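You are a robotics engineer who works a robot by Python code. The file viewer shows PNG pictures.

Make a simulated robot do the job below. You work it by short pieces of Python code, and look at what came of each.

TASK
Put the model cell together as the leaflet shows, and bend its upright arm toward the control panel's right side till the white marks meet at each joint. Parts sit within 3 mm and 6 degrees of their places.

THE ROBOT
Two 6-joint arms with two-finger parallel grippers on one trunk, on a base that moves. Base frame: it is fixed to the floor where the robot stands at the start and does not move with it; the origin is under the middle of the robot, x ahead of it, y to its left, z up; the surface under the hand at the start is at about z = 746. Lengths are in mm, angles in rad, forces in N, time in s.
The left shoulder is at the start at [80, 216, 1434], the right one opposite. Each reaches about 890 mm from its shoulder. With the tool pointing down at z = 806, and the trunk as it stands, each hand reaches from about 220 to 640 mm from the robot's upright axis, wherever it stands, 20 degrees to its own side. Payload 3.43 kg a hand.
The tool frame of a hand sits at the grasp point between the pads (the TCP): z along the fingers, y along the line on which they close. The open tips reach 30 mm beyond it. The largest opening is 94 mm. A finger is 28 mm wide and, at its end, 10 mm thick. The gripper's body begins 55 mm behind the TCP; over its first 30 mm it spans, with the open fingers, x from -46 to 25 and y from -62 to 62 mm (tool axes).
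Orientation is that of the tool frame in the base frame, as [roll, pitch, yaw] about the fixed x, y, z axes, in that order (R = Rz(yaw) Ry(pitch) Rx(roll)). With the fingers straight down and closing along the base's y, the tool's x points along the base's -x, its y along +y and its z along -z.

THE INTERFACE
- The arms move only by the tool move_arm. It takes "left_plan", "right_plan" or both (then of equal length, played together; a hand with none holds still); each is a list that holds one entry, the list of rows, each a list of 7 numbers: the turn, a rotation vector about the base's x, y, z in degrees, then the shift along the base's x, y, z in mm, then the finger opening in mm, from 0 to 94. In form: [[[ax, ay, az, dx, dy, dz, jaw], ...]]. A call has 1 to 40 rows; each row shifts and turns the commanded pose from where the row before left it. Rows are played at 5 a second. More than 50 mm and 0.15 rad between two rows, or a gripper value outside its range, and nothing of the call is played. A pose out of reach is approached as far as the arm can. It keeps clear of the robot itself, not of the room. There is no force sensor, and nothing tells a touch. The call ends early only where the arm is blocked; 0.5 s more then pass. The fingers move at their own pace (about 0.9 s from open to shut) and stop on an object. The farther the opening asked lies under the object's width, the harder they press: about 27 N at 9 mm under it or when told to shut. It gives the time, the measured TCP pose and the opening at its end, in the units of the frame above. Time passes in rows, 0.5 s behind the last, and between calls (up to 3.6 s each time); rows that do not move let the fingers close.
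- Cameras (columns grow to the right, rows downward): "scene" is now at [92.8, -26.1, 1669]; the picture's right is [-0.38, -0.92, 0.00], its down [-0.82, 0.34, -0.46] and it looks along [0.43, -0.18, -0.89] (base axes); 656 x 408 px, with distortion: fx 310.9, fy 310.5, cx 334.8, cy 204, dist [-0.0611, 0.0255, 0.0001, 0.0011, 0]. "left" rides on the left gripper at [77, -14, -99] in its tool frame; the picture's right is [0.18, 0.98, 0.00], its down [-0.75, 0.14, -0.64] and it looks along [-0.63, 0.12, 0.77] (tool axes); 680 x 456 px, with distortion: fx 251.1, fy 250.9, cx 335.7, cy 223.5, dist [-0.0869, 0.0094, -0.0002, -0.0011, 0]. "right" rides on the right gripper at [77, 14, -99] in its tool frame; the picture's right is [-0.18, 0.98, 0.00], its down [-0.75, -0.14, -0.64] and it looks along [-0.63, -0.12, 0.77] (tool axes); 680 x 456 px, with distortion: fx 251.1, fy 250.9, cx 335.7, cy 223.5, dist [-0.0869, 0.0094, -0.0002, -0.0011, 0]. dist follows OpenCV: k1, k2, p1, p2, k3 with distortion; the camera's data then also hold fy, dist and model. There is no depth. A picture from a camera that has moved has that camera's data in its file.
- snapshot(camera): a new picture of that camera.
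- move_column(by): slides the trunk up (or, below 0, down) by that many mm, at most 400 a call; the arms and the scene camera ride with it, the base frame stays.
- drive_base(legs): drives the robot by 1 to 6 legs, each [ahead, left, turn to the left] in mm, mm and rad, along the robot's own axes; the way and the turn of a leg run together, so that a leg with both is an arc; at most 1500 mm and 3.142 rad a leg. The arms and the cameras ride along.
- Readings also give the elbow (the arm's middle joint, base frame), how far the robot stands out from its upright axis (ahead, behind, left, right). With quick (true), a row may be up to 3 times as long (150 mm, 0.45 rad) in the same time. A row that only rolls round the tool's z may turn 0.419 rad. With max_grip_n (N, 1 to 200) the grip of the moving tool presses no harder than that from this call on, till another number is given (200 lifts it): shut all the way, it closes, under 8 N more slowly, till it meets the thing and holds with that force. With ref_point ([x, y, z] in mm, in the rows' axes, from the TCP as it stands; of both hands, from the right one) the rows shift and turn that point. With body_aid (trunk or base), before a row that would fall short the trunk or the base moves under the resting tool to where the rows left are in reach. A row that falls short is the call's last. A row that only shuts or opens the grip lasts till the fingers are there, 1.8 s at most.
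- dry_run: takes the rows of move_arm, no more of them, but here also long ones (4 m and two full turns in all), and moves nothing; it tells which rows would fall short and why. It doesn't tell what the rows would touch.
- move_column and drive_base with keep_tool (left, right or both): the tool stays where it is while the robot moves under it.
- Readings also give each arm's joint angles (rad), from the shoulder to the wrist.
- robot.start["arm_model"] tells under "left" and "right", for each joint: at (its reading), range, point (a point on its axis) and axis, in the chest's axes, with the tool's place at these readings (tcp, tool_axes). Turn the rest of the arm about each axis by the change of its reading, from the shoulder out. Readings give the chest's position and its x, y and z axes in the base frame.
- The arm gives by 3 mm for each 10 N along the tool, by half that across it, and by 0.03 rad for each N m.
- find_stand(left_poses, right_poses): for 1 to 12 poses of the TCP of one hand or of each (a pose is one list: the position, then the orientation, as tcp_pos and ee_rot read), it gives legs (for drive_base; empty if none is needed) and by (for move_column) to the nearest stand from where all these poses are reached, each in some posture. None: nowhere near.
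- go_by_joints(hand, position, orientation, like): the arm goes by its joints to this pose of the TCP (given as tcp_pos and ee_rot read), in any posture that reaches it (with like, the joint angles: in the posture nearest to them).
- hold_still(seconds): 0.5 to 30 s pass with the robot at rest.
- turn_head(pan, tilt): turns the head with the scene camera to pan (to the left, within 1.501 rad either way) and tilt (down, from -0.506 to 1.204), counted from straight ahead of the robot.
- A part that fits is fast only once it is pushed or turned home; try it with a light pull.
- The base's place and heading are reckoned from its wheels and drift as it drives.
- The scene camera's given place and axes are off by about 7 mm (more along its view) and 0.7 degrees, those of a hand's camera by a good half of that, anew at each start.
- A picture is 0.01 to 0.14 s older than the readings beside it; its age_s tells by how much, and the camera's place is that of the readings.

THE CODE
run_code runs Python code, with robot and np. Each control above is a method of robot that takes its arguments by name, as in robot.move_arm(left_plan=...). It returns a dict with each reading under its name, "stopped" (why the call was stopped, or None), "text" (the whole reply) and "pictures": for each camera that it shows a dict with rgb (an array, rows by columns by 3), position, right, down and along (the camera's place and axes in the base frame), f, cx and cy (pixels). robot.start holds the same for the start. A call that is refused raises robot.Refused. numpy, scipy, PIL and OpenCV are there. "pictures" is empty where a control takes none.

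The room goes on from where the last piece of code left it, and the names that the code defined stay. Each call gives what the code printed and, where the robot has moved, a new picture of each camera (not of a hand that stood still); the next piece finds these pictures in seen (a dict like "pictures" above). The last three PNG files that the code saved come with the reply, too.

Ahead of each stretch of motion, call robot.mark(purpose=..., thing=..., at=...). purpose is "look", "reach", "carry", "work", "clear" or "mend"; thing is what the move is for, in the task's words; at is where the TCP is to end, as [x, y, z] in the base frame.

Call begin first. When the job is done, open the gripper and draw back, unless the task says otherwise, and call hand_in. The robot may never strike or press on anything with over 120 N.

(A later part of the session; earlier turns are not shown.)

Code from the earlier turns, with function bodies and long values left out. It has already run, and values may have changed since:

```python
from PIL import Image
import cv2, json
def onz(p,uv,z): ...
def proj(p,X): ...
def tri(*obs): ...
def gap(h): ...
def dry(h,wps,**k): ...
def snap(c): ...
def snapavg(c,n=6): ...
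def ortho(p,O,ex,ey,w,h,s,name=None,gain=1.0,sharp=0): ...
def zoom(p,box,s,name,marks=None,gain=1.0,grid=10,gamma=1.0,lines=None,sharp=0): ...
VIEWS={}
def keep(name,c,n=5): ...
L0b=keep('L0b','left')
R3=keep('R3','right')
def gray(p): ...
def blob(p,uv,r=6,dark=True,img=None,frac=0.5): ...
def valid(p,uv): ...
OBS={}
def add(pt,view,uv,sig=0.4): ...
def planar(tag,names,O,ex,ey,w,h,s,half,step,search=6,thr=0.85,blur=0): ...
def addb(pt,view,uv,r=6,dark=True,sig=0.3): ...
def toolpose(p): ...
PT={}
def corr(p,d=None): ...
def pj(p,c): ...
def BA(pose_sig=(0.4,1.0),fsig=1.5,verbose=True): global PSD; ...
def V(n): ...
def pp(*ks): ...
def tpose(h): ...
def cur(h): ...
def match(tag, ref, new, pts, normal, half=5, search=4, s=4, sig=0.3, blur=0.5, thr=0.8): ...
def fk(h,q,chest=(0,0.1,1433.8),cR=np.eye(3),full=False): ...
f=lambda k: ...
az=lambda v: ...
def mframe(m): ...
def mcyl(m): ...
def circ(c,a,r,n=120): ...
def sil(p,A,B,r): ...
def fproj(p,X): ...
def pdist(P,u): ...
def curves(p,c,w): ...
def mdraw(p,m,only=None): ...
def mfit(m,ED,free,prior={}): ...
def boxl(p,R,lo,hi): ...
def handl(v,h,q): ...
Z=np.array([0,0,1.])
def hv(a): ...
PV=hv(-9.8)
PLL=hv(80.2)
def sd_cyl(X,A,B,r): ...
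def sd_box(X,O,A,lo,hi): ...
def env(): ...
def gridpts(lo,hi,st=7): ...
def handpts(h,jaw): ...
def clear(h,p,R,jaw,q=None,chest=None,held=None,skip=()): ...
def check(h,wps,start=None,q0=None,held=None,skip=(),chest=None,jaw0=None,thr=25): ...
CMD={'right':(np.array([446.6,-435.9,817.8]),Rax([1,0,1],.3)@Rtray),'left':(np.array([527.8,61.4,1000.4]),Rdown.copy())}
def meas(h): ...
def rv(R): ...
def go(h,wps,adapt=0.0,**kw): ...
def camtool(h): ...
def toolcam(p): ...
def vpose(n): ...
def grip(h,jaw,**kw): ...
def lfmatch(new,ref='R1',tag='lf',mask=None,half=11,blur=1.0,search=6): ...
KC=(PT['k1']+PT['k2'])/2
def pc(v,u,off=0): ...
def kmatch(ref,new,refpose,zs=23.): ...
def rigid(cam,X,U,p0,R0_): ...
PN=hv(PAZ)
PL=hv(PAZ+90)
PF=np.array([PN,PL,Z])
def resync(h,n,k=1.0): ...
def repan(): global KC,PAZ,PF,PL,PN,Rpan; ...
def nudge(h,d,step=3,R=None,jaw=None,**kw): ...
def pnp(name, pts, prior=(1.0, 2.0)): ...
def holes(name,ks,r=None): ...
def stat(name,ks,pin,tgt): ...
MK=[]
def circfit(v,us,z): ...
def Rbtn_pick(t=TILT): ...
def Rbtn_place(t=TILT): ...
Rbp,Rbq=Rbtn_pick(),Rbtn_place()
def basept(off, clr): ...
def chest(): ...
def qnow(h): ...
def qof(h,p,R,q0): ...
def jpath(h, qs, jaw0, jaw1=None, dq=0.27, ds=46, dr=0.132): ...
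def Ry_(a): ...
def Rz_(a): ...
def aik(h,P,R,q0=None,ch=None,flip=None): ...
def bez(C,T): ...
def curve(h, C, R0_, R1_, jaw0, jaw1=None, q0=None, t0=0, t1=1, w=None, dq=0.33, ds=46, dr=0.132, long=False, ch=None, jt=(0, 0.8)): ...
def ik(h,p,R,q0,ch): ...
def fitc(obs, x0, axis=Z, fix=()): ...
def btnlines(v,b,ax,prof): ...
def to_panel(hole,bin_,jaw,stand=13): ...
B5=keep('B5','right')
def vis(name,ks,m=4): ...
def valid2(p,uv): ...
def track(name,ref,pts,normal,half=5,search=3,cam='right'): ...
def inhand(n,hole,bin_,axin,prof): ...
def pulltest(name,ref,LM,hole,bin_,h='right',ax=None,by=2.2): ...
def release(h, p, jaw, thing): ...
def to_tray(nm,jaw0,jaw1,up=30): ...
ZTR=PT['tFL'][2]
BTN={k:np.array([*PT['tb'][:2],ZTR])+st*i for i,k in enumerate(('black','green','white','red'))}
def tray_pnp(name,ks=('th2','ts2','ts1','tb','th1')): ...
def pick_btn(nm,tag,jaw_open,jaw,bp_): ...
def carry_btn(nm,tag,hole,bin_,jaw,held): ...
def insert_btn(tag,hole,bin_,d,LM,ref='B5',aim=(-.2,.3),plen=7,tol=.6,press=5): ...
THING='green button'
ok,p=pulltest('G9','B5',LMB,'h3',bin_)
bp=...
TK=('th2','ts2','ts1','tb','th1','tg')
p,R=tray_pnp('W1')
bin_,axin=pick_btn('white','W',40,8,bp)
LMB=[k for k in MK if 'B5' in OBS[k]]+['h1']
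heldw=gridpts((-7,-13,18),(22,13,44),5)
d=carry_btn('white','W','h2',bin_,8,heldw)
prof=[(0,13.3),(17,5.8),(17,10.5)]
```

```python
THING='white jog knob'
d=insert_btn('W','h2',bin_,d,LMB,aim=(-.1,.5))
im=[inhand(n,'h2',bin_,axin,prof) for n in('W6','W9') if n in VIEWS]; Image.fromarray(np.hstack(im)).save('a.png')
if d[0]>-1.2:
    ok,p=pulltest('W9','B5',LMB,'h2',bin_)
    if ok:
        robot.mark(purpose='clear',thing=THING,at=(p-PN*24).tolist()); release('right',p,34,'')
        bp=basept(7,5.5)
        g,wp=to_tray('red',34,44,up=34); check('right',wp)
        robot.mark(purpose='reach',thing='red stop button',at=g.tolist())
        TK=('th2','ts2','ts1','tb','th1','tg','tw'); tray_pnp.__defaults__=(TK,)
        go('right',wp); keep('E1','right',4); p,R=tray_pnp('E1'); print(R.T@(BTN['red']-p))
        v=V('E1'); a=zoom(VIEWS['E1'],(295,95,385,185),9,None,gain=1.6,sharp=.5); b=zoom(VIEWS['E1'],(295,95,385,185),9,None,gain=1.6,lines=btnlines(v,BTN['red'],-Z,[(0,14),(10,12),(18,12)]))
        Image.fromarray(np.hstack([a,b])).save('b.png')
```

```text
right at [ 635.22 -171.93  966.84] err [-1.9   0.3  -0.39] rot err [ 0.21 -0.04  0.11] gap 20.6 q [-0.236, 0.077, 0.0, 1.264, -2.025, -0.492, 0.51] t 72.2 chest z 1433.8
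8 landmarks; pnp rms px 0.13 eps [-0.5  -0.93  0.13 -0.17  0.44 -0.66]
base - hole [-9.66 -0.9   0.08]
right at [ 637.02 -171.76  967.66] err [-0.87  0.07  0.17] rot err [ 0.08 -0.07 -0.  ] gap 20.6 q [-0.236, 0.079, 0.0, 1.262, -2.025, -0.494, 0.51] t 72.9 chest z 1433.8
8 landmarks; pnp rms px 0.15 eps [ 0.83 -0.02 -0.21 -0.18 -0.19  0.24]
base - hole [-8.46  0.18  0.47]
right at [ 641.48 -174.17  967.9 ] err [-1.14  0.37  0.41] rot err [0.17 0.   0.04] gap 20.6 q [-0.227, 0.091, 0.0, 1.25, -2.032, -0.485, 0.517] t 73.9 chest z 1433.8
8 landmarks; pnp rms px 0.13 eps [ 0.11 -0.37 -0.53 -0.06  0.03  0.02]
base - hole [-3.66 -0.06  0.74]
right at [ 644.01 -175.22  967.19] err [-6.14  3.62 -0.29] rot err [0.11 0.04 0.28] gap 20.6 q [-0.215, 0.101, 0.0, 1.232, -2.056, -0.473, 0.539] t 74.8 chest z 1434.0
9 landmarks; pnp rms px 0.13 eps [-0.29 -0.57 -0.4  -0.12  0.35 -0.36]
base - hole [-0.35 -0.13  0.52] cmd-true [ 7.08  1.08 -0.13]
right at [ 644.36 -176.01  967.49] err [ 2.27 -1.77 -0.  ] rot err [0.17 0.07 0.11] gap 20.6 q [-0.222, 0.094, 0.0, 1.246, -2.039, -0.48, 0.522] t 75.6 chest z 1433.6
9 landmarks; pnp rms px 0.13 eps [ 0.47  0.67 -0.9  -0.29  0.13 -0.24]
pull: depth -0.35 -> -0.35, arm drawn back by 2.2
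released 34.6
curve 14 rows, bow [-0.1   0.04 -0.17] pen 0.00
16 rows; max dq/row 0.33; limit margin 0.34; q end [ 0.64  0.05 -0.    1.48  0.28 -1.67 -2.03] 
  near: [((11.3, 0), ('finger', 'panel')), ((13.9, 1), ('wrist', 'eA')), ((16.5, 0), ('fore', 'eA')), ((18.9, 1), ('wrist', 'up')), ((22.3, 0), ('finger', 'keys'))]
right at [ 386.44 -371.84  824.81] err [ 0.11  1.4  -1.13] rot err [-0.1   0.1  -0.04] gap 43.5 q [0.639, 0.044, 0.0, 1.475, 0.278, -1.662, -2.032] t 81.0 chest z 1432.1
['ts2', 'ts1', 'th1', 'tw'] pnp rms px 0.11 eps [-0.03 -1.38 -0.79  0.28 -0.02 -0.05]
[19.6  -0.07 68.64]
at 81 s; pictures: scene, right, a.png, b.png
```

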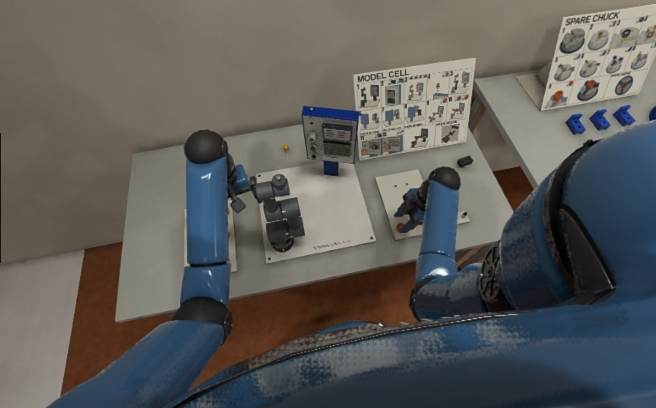

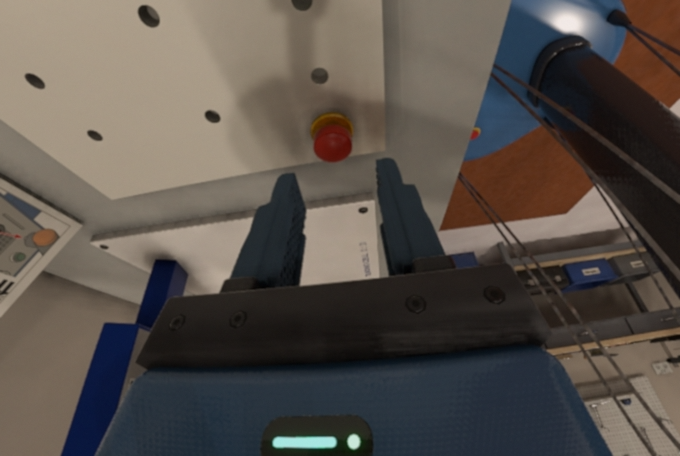

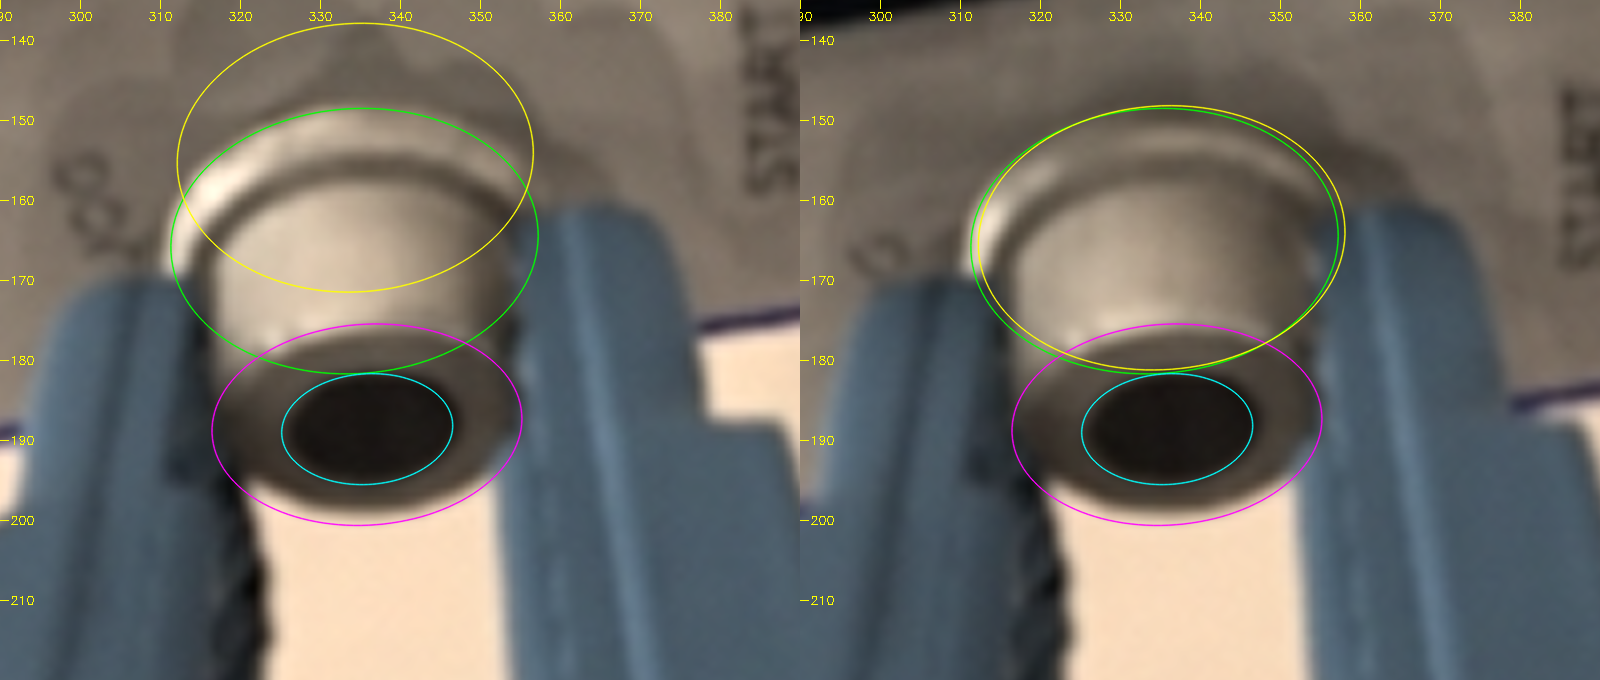

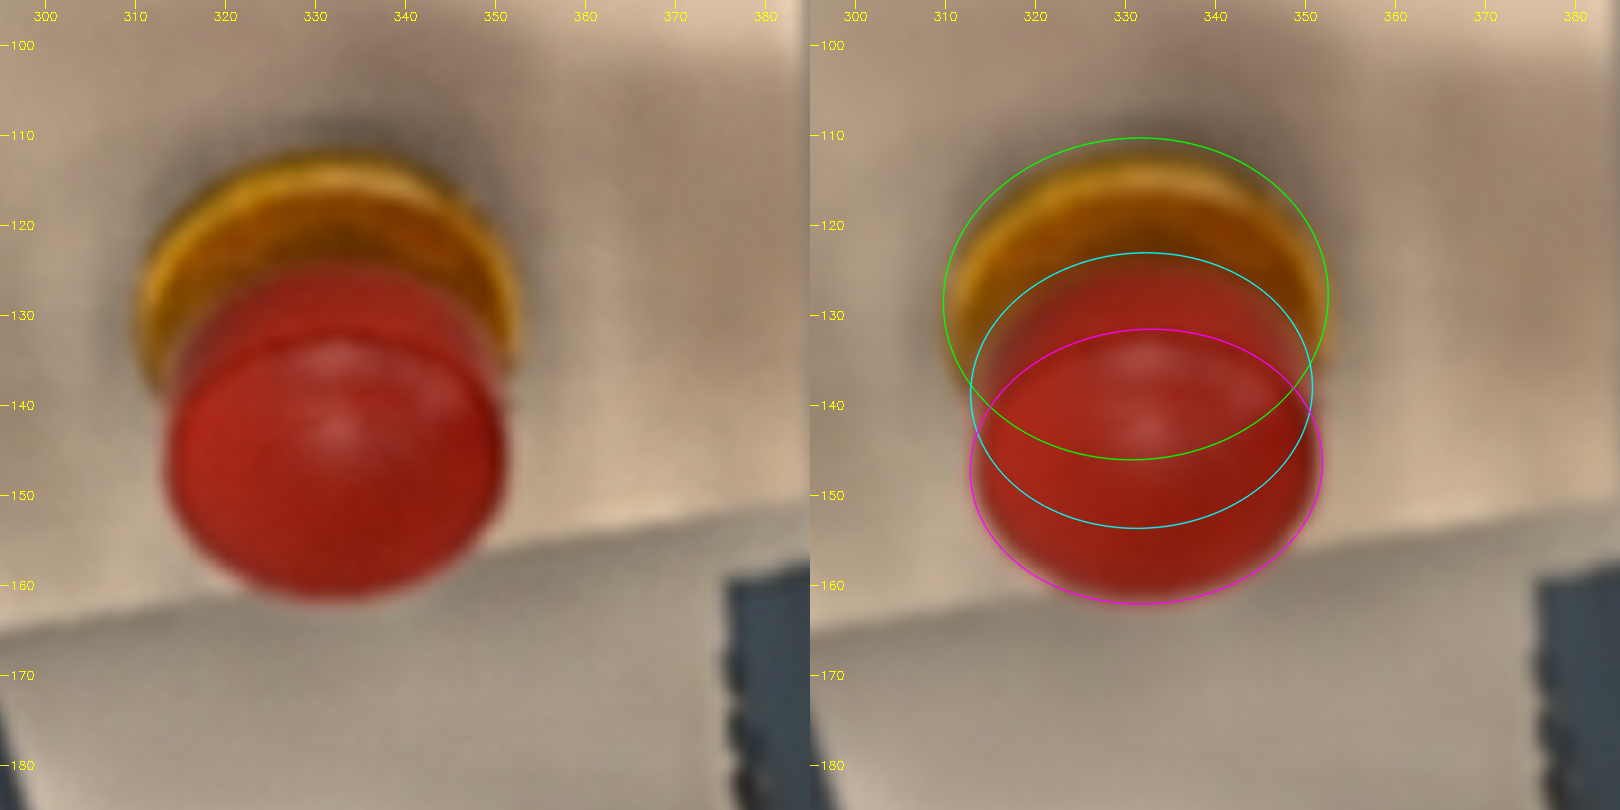

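```python
for k in [k for k in OBS if k.startswith('ms')]: OBS.pop(k);PT.pop(k)
SC=(PT['s1']+PT['s2'])/2; MS=[]
for i,(l_,z_) in enumerate([(27,-8),(27,6),(9,-8),(9,6),(36,19),(36,-23),(-6,-8)]):
    k=f'ms{i}'; X=SC-PN*10.3+PL*l_+Z*z_; PT[k]=X; add(k,'W5',proj(V('W5'),X)[0],.3); MS.append(k)
for v in('G5','B5','W9'): match('','W5',v,vis(v,MS,6),PN,half=6,search=3,thr=.8)
for v in('G5','W5','W9'):
    match('','B5',v,vis(v,[k for k in MK if 'B5' in OBS[k]],5),PN,half=5,search=2.5,thr=.75); addb('h1',v,proj(V(v),PT['h1'])[0],10,sig=.2)
addb('h2','G5',proj(V('G5'),PT['h2'])[0],11,sig=.2)
BA(pose_sig=(.7,1.2),fsig=3,verbose=False); repan()
print([(k,PF@(PT[k]-SC)) for k in MS]); pp('h1','tb')
dz=PT['tFL'][2]-ZTR; ZTR=PT['tFL'][2]; st=(PT['white']-PT['tb'])*[1,1,0]/2; BTN={k:np.array([*PT['tb'][:2],ZTR])+st*i for i,k in enumerate(('black','green','white','red'))}; PT['tg']=BTN['green'].copy(); PT['tw']=BTN['white'].copy(); tray_pnp('E1')
bin_,axin=pick_btn('red','E',44,10,bp)
LME=[k for k in MK if 'W5' in OBS[k]]+MS
robot.mark(purpose='carry',thing='red stop button',at=(PT['h1']-Rbq@bin_).tolist())
p0=CMD['right'][0]+Z*14; s=PT['h1']-Rbq@bin_; e=s-PN*13
wp=[(p0,None,10,7)]+curve('right',[p0,p0+np.array([10,10,150]),s-PN*110-PL*70,e-PN*10],CMD['right'][1],Rbq,10,t0=.06,t1=.92)+[(e,Rbq,10,10)]
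check('right',wp,held=heldw,jaw0=gap('right')); go('right',wp)
p,R=track('E5','W5',LME,PN); d=PF@(p+R@bin_-PT['h1']); print('base - hole',d,'cmd-true',PF@(CMD['right'][0]-p),'axis',PF@(R@axin))
prof=[(0,14),(18,11.7)]
Image.fromarray(np.hstack([zoom(VIEWS['E3'],(290,135,390,220),8,None,gain=2,lines=btnlines(toolcam(B5),bin_,axin,prof)),inhand('E5','h1',bin_,axin,prof)])).save('a.png')
```

```text
right [ -1.99  -1.26   3.32  -3.9    3.25 -13.3 ] sd [0.27 0.32 0.28 1.2  0.84 0.63]
left [ 0.63  0.08 -3.27 -0.03 -2.57  2.8 ] sd [1.89 2.12 1.49 4.61 4.21 4.06]
scene [ 1.25 -9.31 -1.06  1.01 -5.62 -9.13] sd [2.13 2.49 1.6  2.53 2.22 1.39]
panel az -29.728683280410834 [ 641.8  -255.67  921.6 ]
[('ms0', array([-10.29,  27.32,  -7.96])), ('ms1', array([-10.23,  27.31,   6.07])), ('ms2', array([-10.3 ,   9.24,  -7.97])), ('ms3', array([-10.28,   9.25,   6.05])), ('ms4', array([-10.51,  36.02,  18.92])), ('ms5', array([-10.05,  36.49, -22.94])), ('ms6', array([-10.31,  -5.61,  -7.91]))]
h1 [ 678.01 -192.15 1017.86] sd [0.39 0.3  0.39]
tb [ 368.44 -476.66  753.57] sd [0.33 0.36 0.47]
['ts2', 'ts1', 'th1', 'tw'] pnp rms px 0.11 eps [-0.04 -1.31 -0.72  0.27 -0.   -0.08]
true-cmd [-0.16  0.62 -0.99] [-0.11  0.09 -0.03]
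right at [ 386.61 -374.68  791.71] err [ 0.35 -1.56 -0.22] rot err [-0.13  0.04 -0.12] gap 43.5 q [0.641, 0.065, 0.0, 1.342, 0.278, -1.553, -2.063] t 82.0 chest z 1433.9
['th2', 'ts1', 'th1', 'tg', 'tw'] pnp rms px 0.13 eps [ 1.36  0.22  1.03 -0.28 -0.15  0.95]
base in tool [ 8.79  0.25 37.38] want [ 9.04  0.   37.39]
gap 22.6 t 82.7 None
['th2', 'ts1', 'th1', 'tg', 'tw'] pnp rms px 0.13 eps [ 0.81 -0.47 -0.34 -0.13 -0.31  0.55]
base in tool [ 8.6   0.43 37.6 ]
curve 14 rows, bow [-0.07  0.05 -0.12] pen 0.00
17 rows; max dq/row 0.34; limit margin 0.34; q end [-0.25  0.03  0.    1.49 -1.68 -0.46  0.13] 
  near: [((-5.2, 0), ('held', 'table')), ((2.8, 16), ('held', 'panel')), ((10.6, 0), ('finger', 'table')), ((16.2, 15), ('held', 'keys')), ((18.6, 16), ('finger', 'panel')), ((20.6, 15), ('wrist', 'eA'))]
right at [ 630.9  -170.49 1017.87] err [-0.77 -0.87 -0.43] rot err [ 0.05 -0.09 -0.18] gap 22.6 q [-0.244, 0.026, 0.0, 1.487, -1.689, -0.456, 0.134] t 86.6 chest z 1433.9
12 landmarks; pnp rms px 0.13 eps [-0.42  0.35  0.28  0.09  0.93 -0.68]
base - hole [-13.88  -0.72   0.36] cmd-true [ 0.89  0.6  -0.29] axis [ 1. -0.  0.]
at 87 s; pictures: scene, right, a.png
```

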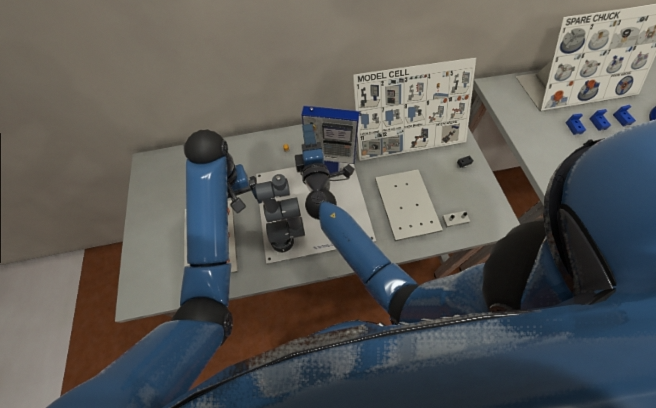

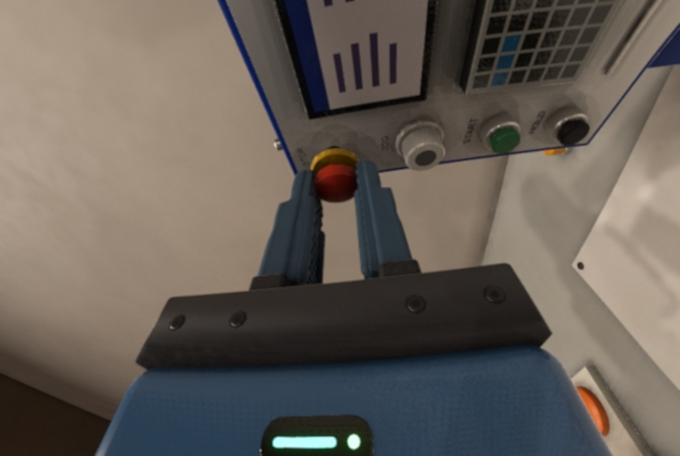

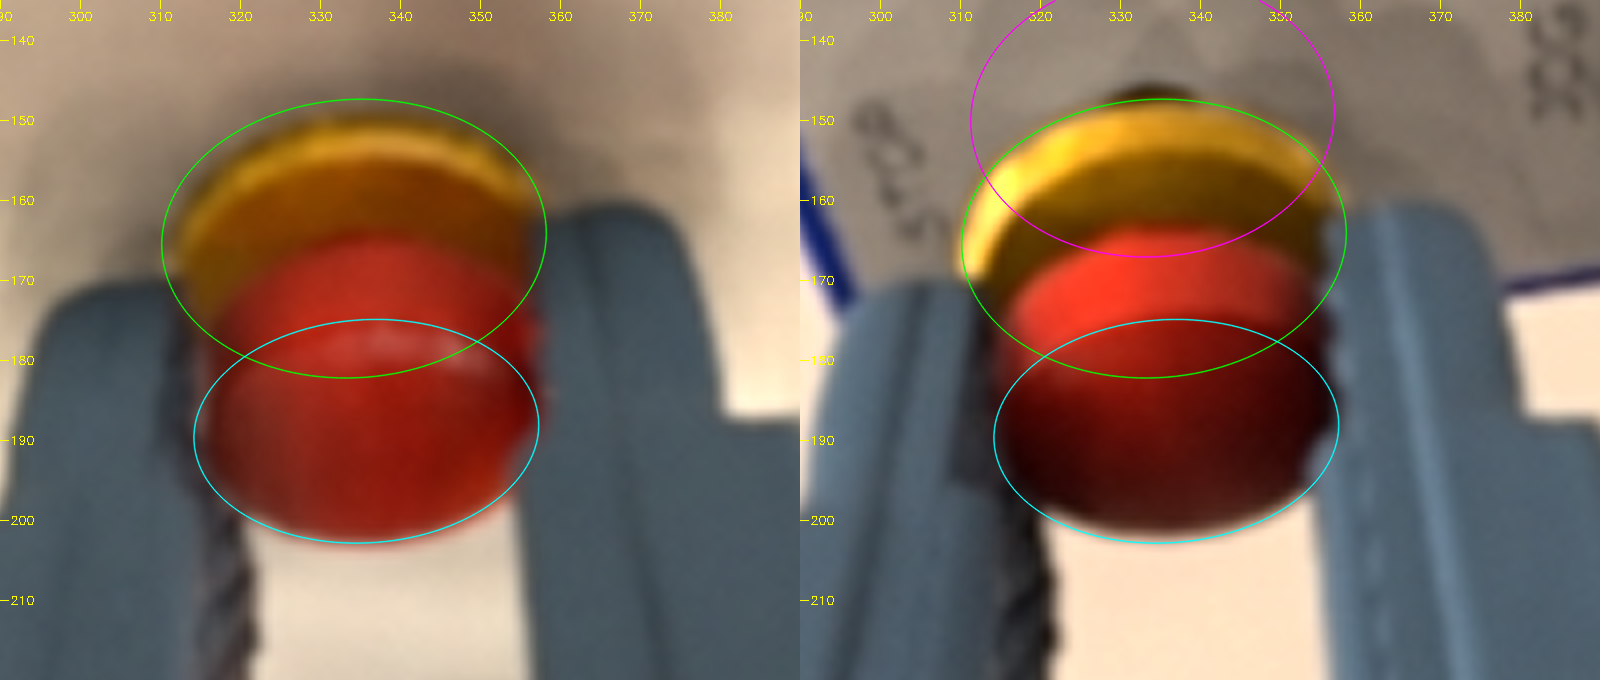

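```python
THING='red stop button'
d=insert_btn('E','h1',bin_,d,LME,ref='W5',aim=(-.15,.45),tol=.7)
im=[inhand(n,'h1',bin_,axin,prof) for n in('E6','E9') if n in VIEWS]; Image.fromarray(np.hstack(im)).save('a.png')
if d[0]>-1.2: ok,p=pulltest('E9','W5',LME,'h1',bin_); pE=p
a=zoom(VIEWS['E5'],(260,125,310,170),14,None,gain=1.5); b=zoom(VIEWS['B5'],(425,140,475,185),14,None,gain=1.3); Image.fromarray(np.hstack([a,b])).save('b.png')
```

```text
right at [ 634.87 -171.87 1018.51] err [-1.11 -0.38  0.15] rot err [-0.04 -0.09 -0.21] gap 22.6 q [-0.239, 0.037, 0.0, 1.477, -1.695, -0.45, 0.138] t 87.4 chest z 1433.9
12 landmarks; pnp rms px 0.15 eps [-0.77 -0.14 -0.53  0.23  0.16  0.09]
base - hole [-9.69 -1.05  1.07]
right at [ 635.23 -171.61 1017.85] err [-1.57 -0.58 -0.13] rot err [-0.01 -0.05 -0.2 ] gap 22.6 q [-0.239, 0.037, 0.0, 1.475, -1.696, -0.45, 0.141] t 87.8 chest z 1433.9
12 landmarks; pnp rms px 0.14 eps [-0.7   0.06 -0.53  0.19  0.31 -0.12]
base - hole [-9.58 -0.4   0.48]
right at [ 642.   -174.79 1018.62] err [-0.52 -0.49  0.64] rot err [ 0.06 -0.08 -0.16] gap 22.6 q [-0.229, 0.054, 0.0, 1.456, -1.702, -0.442, 0.147] t 88.9 chest z 1433.9
12 landmarks; pnp rms px 0.21 eps [ 0.29  0.88 -1.01  0.26  2.   -1.01]
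base - hole [-2.68  0.3   0.35]
right at [ 643.97 -175.23 1017.61] err [-5.22  2.87 -0.37] rot err [ 0.25  0.01 -0.04] gap 22.6 q [-0.218, 0.061, 0.0, 1.445, -1.702, -0.428, 0.152] t 89.7 chest z 1433.1
12 landmarks; pnp rms px 0.23 eps [-0.16 -0.18 -1.54  0.42  1.73 -0.99]
base - hole [-0.61  0.07  0.32] cmd-true [ 7.04  1.21 -0.69]
right at [ 642.77 -175.13 1017.18] err [ 1.61 -1.61 -0.8 ] rot err [ 0.26  0.07 -0.18] gap 22.6 q [-0.227, 0.052, 0.0, 1.461, -1.691, -0.438, 0.14] t 90.6 chest z 1433.1
12 landmarks; pnp rms px 0.21 eps [-0.97 -0.92 -0.22  0.36  0.44 -0.42]
pull: depth -0.61 -> -0.50, arm drawn back by 2.3
at 91 s; pictures: scene, right, a.png, b.png
```

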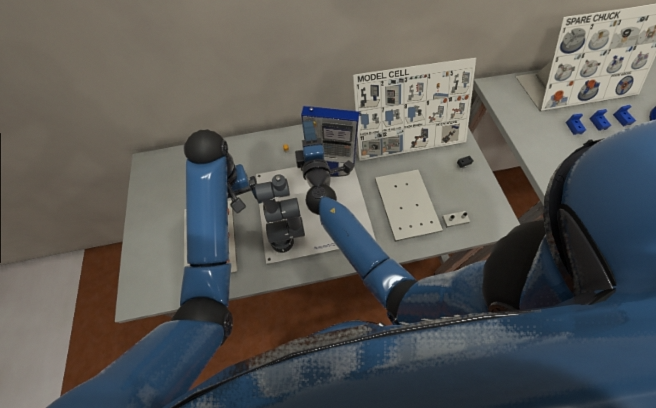

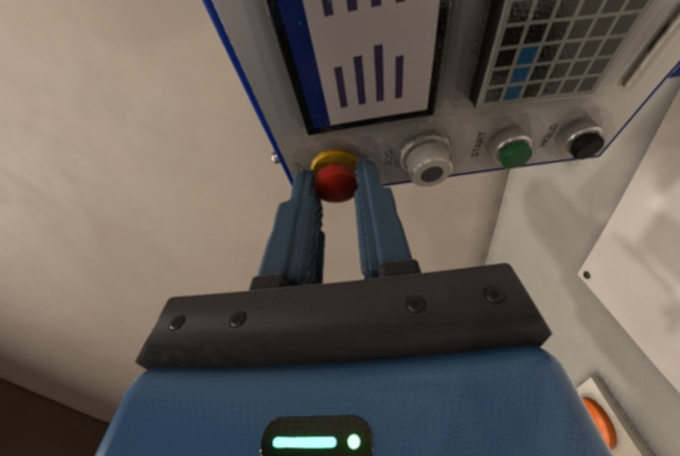

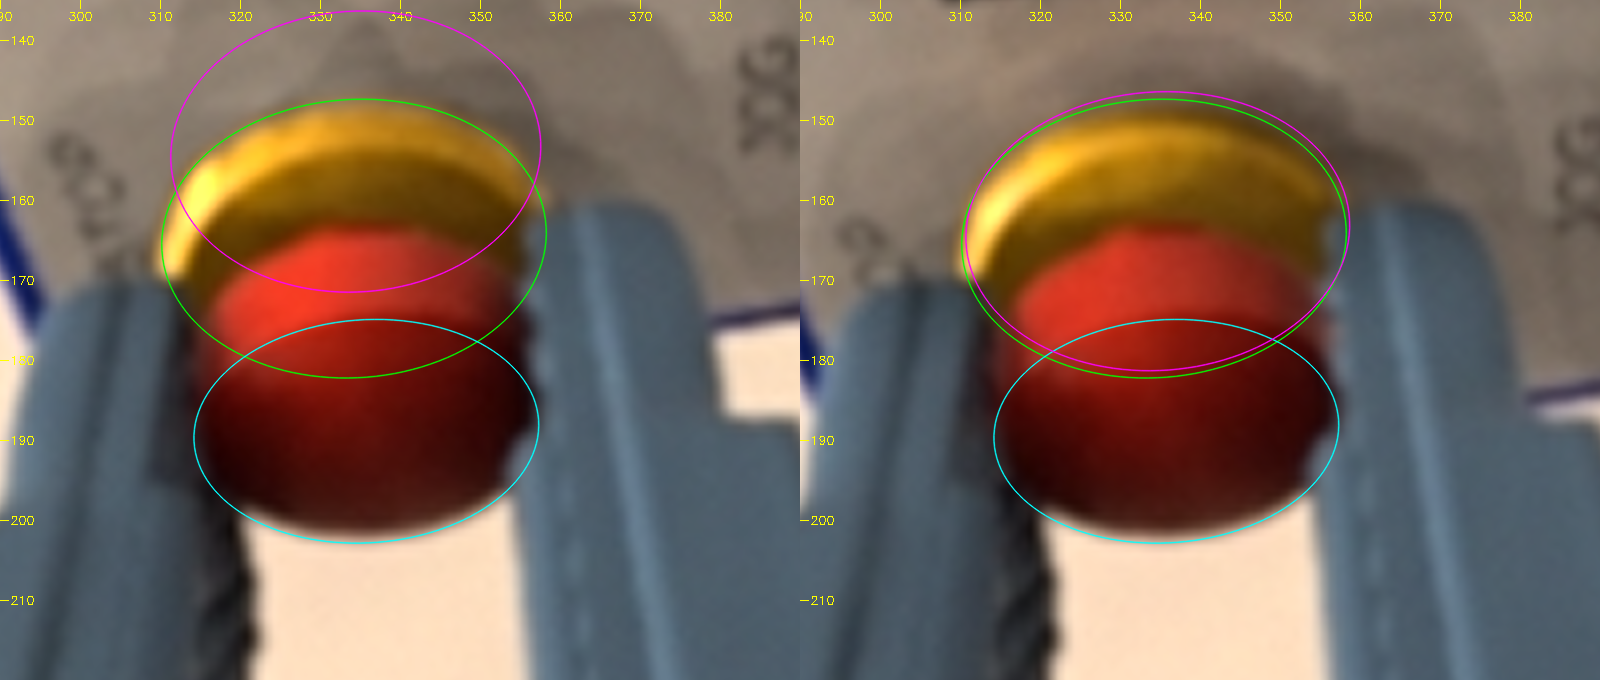

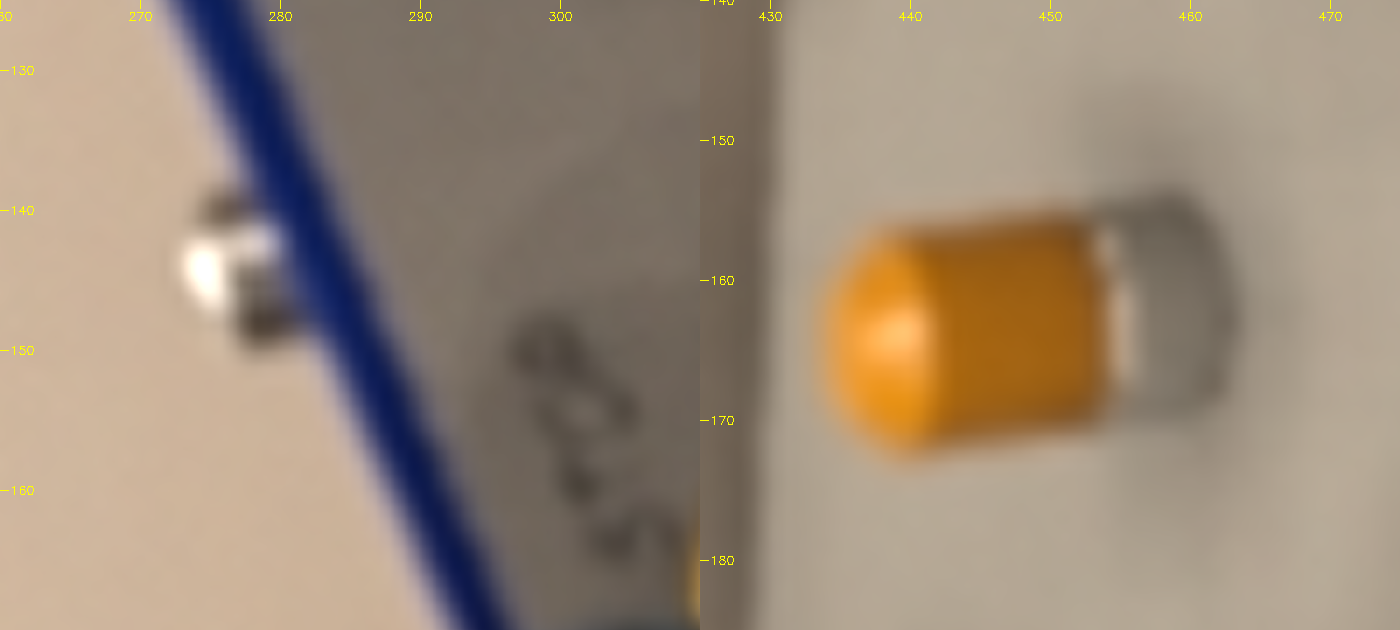

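```python
PVL=np.array([PV,PLL,Z]); s8=V('S8'); ZTAB=PT['cNLb'][2]; print('table z',ZTAB)
for nm,u in dict(FL=(115,321),BL=(131.5,153),F2=(400,265),R1=(497,184),R2=(480,152)).items(): X=onz(s8,u,ZTAB); print(nm,X,PVL@X)
def bfit():
    obs={'B5':[(440.5,172.7),(439,156.7),(452,155),(453,170.8)]}
    return
print('beacon top',tri((V('B5'),(440,164.5)),(V('G5'),blob(VIEWS['G5'],(474,157.5),7,dark=False) if 0 else (474.3,157.6)),(V('S3'),(285.3,146.3))))
print('beacon base',onz(V('B5'),(463.6,162),ZTAB),onz(V('B5'),(458.5,153.5),ZTAB),onz(V('B5'),(460,169.5),ZTAB))
print('peg',PT['peg'],PF@(PT['peg']-KC))
zoom(VIEWS['S8'],(400,200,540,320),7,'a.png',gain=1.8)
zoom(VIEWS['G1'],(440,0,680,260),4,'b.png',gain=1.6,grid=20)
zoom(R3,(0,100,130,270),6,'c.png',gain=1.8);
```

```text
table z 741.5788196811158
FL [435.05 524.53 741.58] [339.42 590.93 741.58]
BL [1044.74  424.03  741.58] [957.33 595.67 741.58]
F2 [ 279.42 -318.45  741.58] [ 329.55 -266.24  741.58]
R1 [ 410.18 -775.83  741.58] [ 536.25 -694.69  741.58]
R2 [ 551.87 -800.34  741.58] [ 680.04 -694.73  741.58]
beacon top (array([ 830.27, -128.4 ,  764.56]), array([0.39, 0.49, 0.11]))
beacon base [ 816.99 -132.04  741.58] [ 832.8  -138.36  741.58] [ 826.13 -120.14  741.58]
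peg [ 692.12 -200.04 1056.66] [ 16.12  73.26 135.06]
at 91 s; pictures: a.png, b.png, c.png
```

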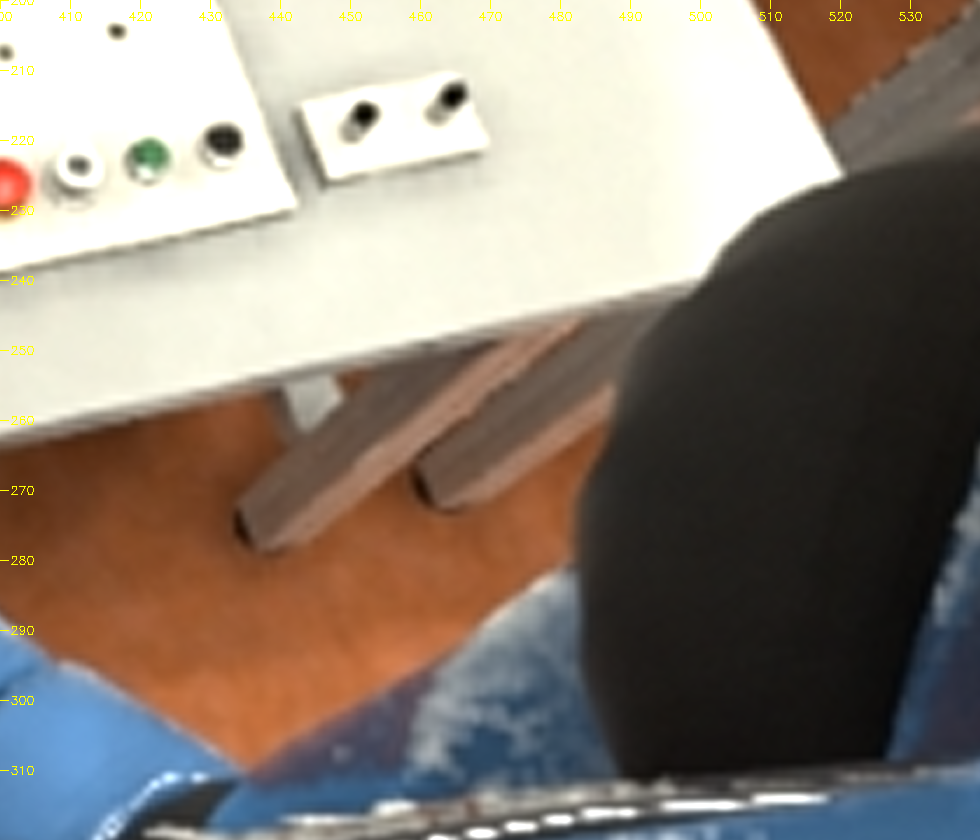

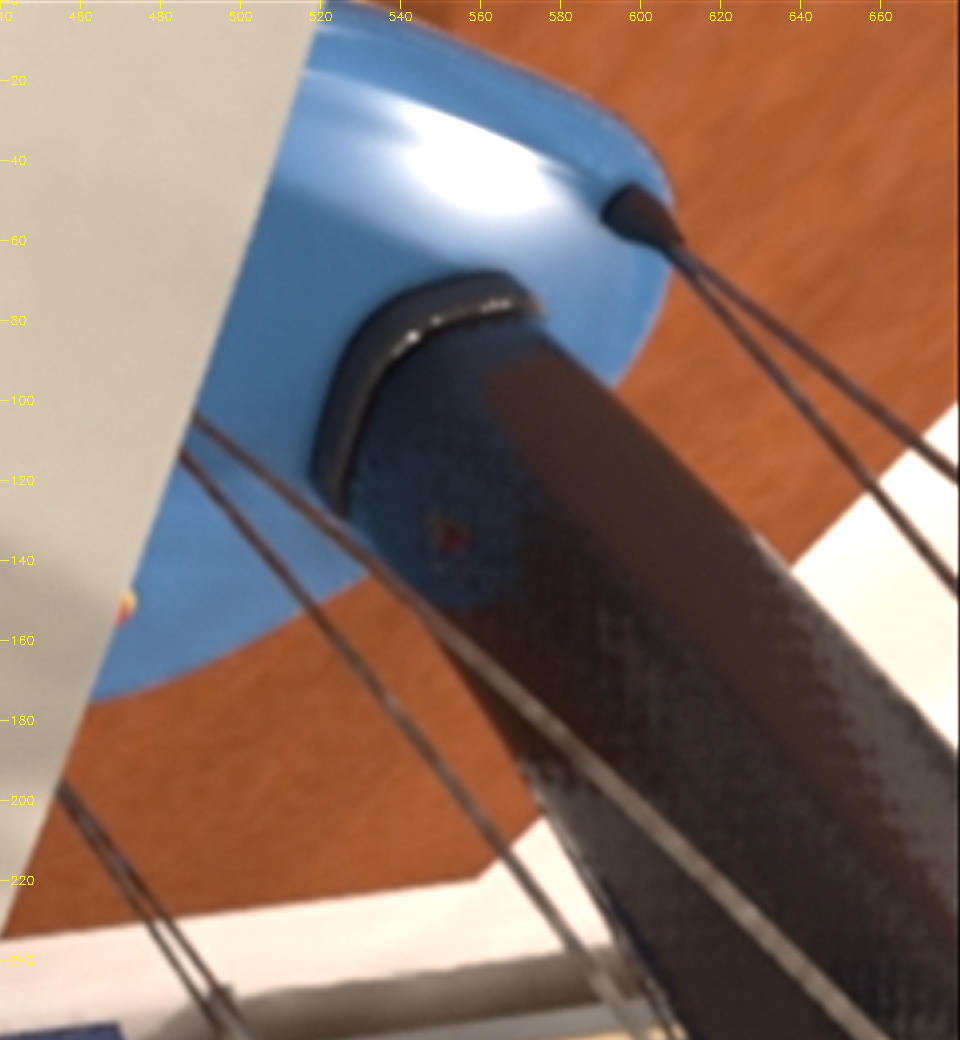

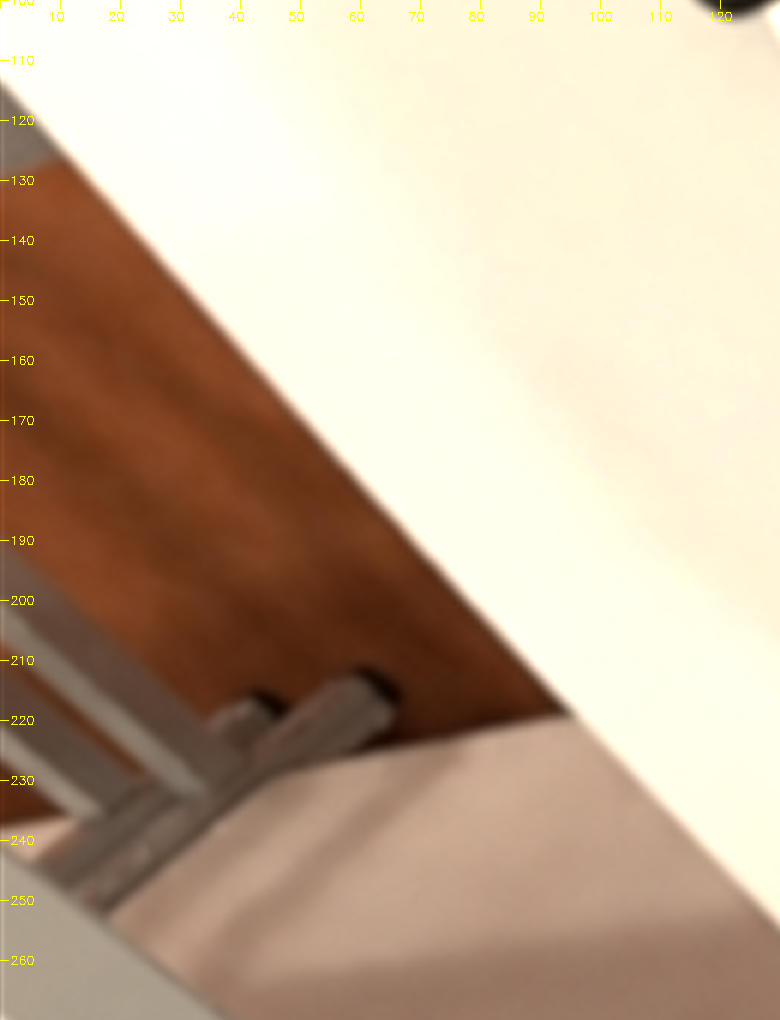

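```python
g1=V('G1')
for z in(100,200,300): print(z,[onz(g1,u,z)[:2].round() for u in[(608,52),(593,97),(530,143),(463,175),(530,0),(595,53),(472,152)]])
print('foot',PVL@onz(s8,(437,276),0),PVL@onz(s8,(462,269),0))
# column: passes (0,0)?  stays as planes from two views
for z in(400,740,900): print('stay pts at z',z,[onz(g1,u,z)[:2].round() for u in[(488,103),(650,255),(485,112),(600,258),(456,196),(495,250)]])
caps0=[(434,90),(486,115),(402,148),(450,166),(377,194)]
l0=V('L0b')
for u in caps0:
    p_=L0b; rgb=p_['rgbf']; img=rgb[...,0]-rgb[...,2]; c=blob(p_,u,24,dark=False,img=img)
    m=(img>55).astype(np.uint8); n,lab=cv2.connectedComponents(m); ys,xs=np.where(lab==lab[int(c[1]),int(c[0])]); cnt=cv2.findContours((lab==lab[int(c[1]),int(c[0])]).astype(np.uint8),cv2.RETR_EXTERNAL,cv2.CHAIN_APPROX_NONE)[0][0][:,0]
    cc,rr=circfit(l0,cnt[::3].astype(float),759); print(cc,PVL[:2,:2]@cc,'dia',2*rr+1.4)
zoom(L0b,(330,30,540,240),5,'a.png',gain=1.2);
```

```text
100 [array([-425.,   25.]), array([-451.,  200.]), array([-262.,  373.]), array([ 15., 486.]), array([-122., -195.]), array([-379.,   17.]), array([-12., 342.])]
200 [array([-327.,  -48.]), array([-350.,  105.]), array([-184.,  256.]), array([ 57., 355.]), array([ -63., -240.]), array([-287.,  -55.]), array([ 34., 229.])]
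300 [array([-229., -120.]), array([-249.,   11.]), array([-107.,  140.]), array([ 99., 224.]), array([  -3., -284.]), array([-195., -126.]), array([ 79., 117.])]
foot [ 405.87 -647.72    0.  ] [ 412.29 -797.84    0.  ]
stay pts at z 400 [array([ 103., -141.]), array([-1259.,  1426.]), array([ 107., -118.]), array([-828., 1248.]), array([155., 195.]), array([-73., 747.])]
stay pts at z 740 [array([ 272., -423.]), array([-136.,   47.]), array([ 273., -416.]), array([-7., -6.]), array([ 288., -322.]), array([ 219., -156.])]
stay pts at z 900 [array([ 351., -555.]), array([ 392., -602.]), array([ 351., -556.]), array([ 379., -597.]), array([ 350., -565.]), array([ 357., -582.])]
[492.56 182.83] [454.26 264.  ] dia 40.41745403680269
[506.31 265.51] [453.73 347.81] dia 41.76935263445334
[576.24 168.7 ] [539.11 264.32] dia 50.442367807978876
[589.92 251.09] [538.57 347.83] dia 52.25326282879833
[659.71 153.89] [623.89 263.93] dia 60.063057494348314
at 91 s; pictures: a.png
```

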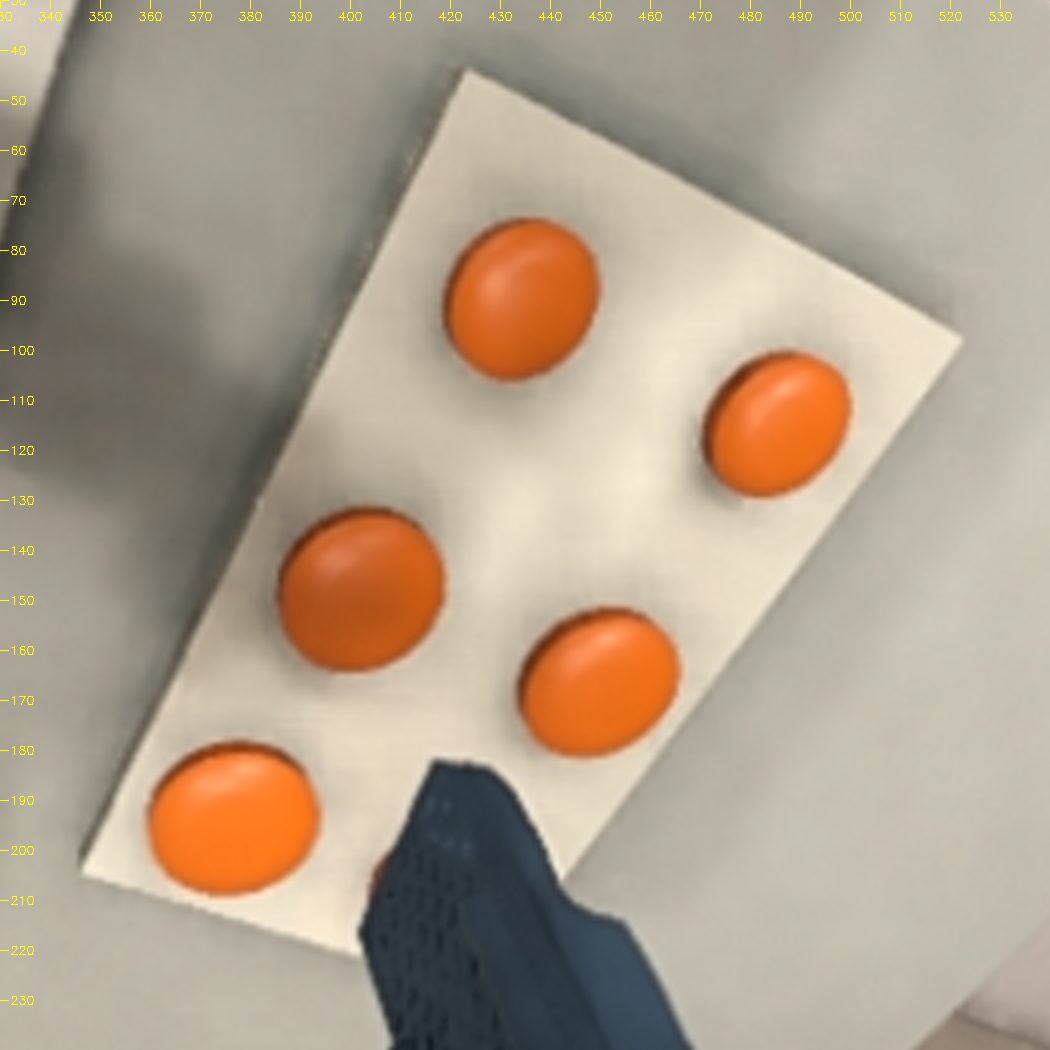

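```python
a=zoom(VIEWS['B2'],(430,120,680,456),3.4,None,gain=1.8,grid=20); b=zoom(VIEWS['E1'],(430,120,680,456),3.4,None,gain=1.8,grid=20); Image.fromarray(np.hstack([a,b])).save('a.png')
a=zoom(VIEWS['B2'],(430,0,680,200),3.4,None,gain=1.8,grid=20); b=zoom(VIEWS['E1'],(430,0,680,200),3.4,None,gain=1.8,grid=20); Image.fromarray(np.hstack([a,b])).save('b.png')
```

```text
at 91 s; pictures: a.png, b.png
```

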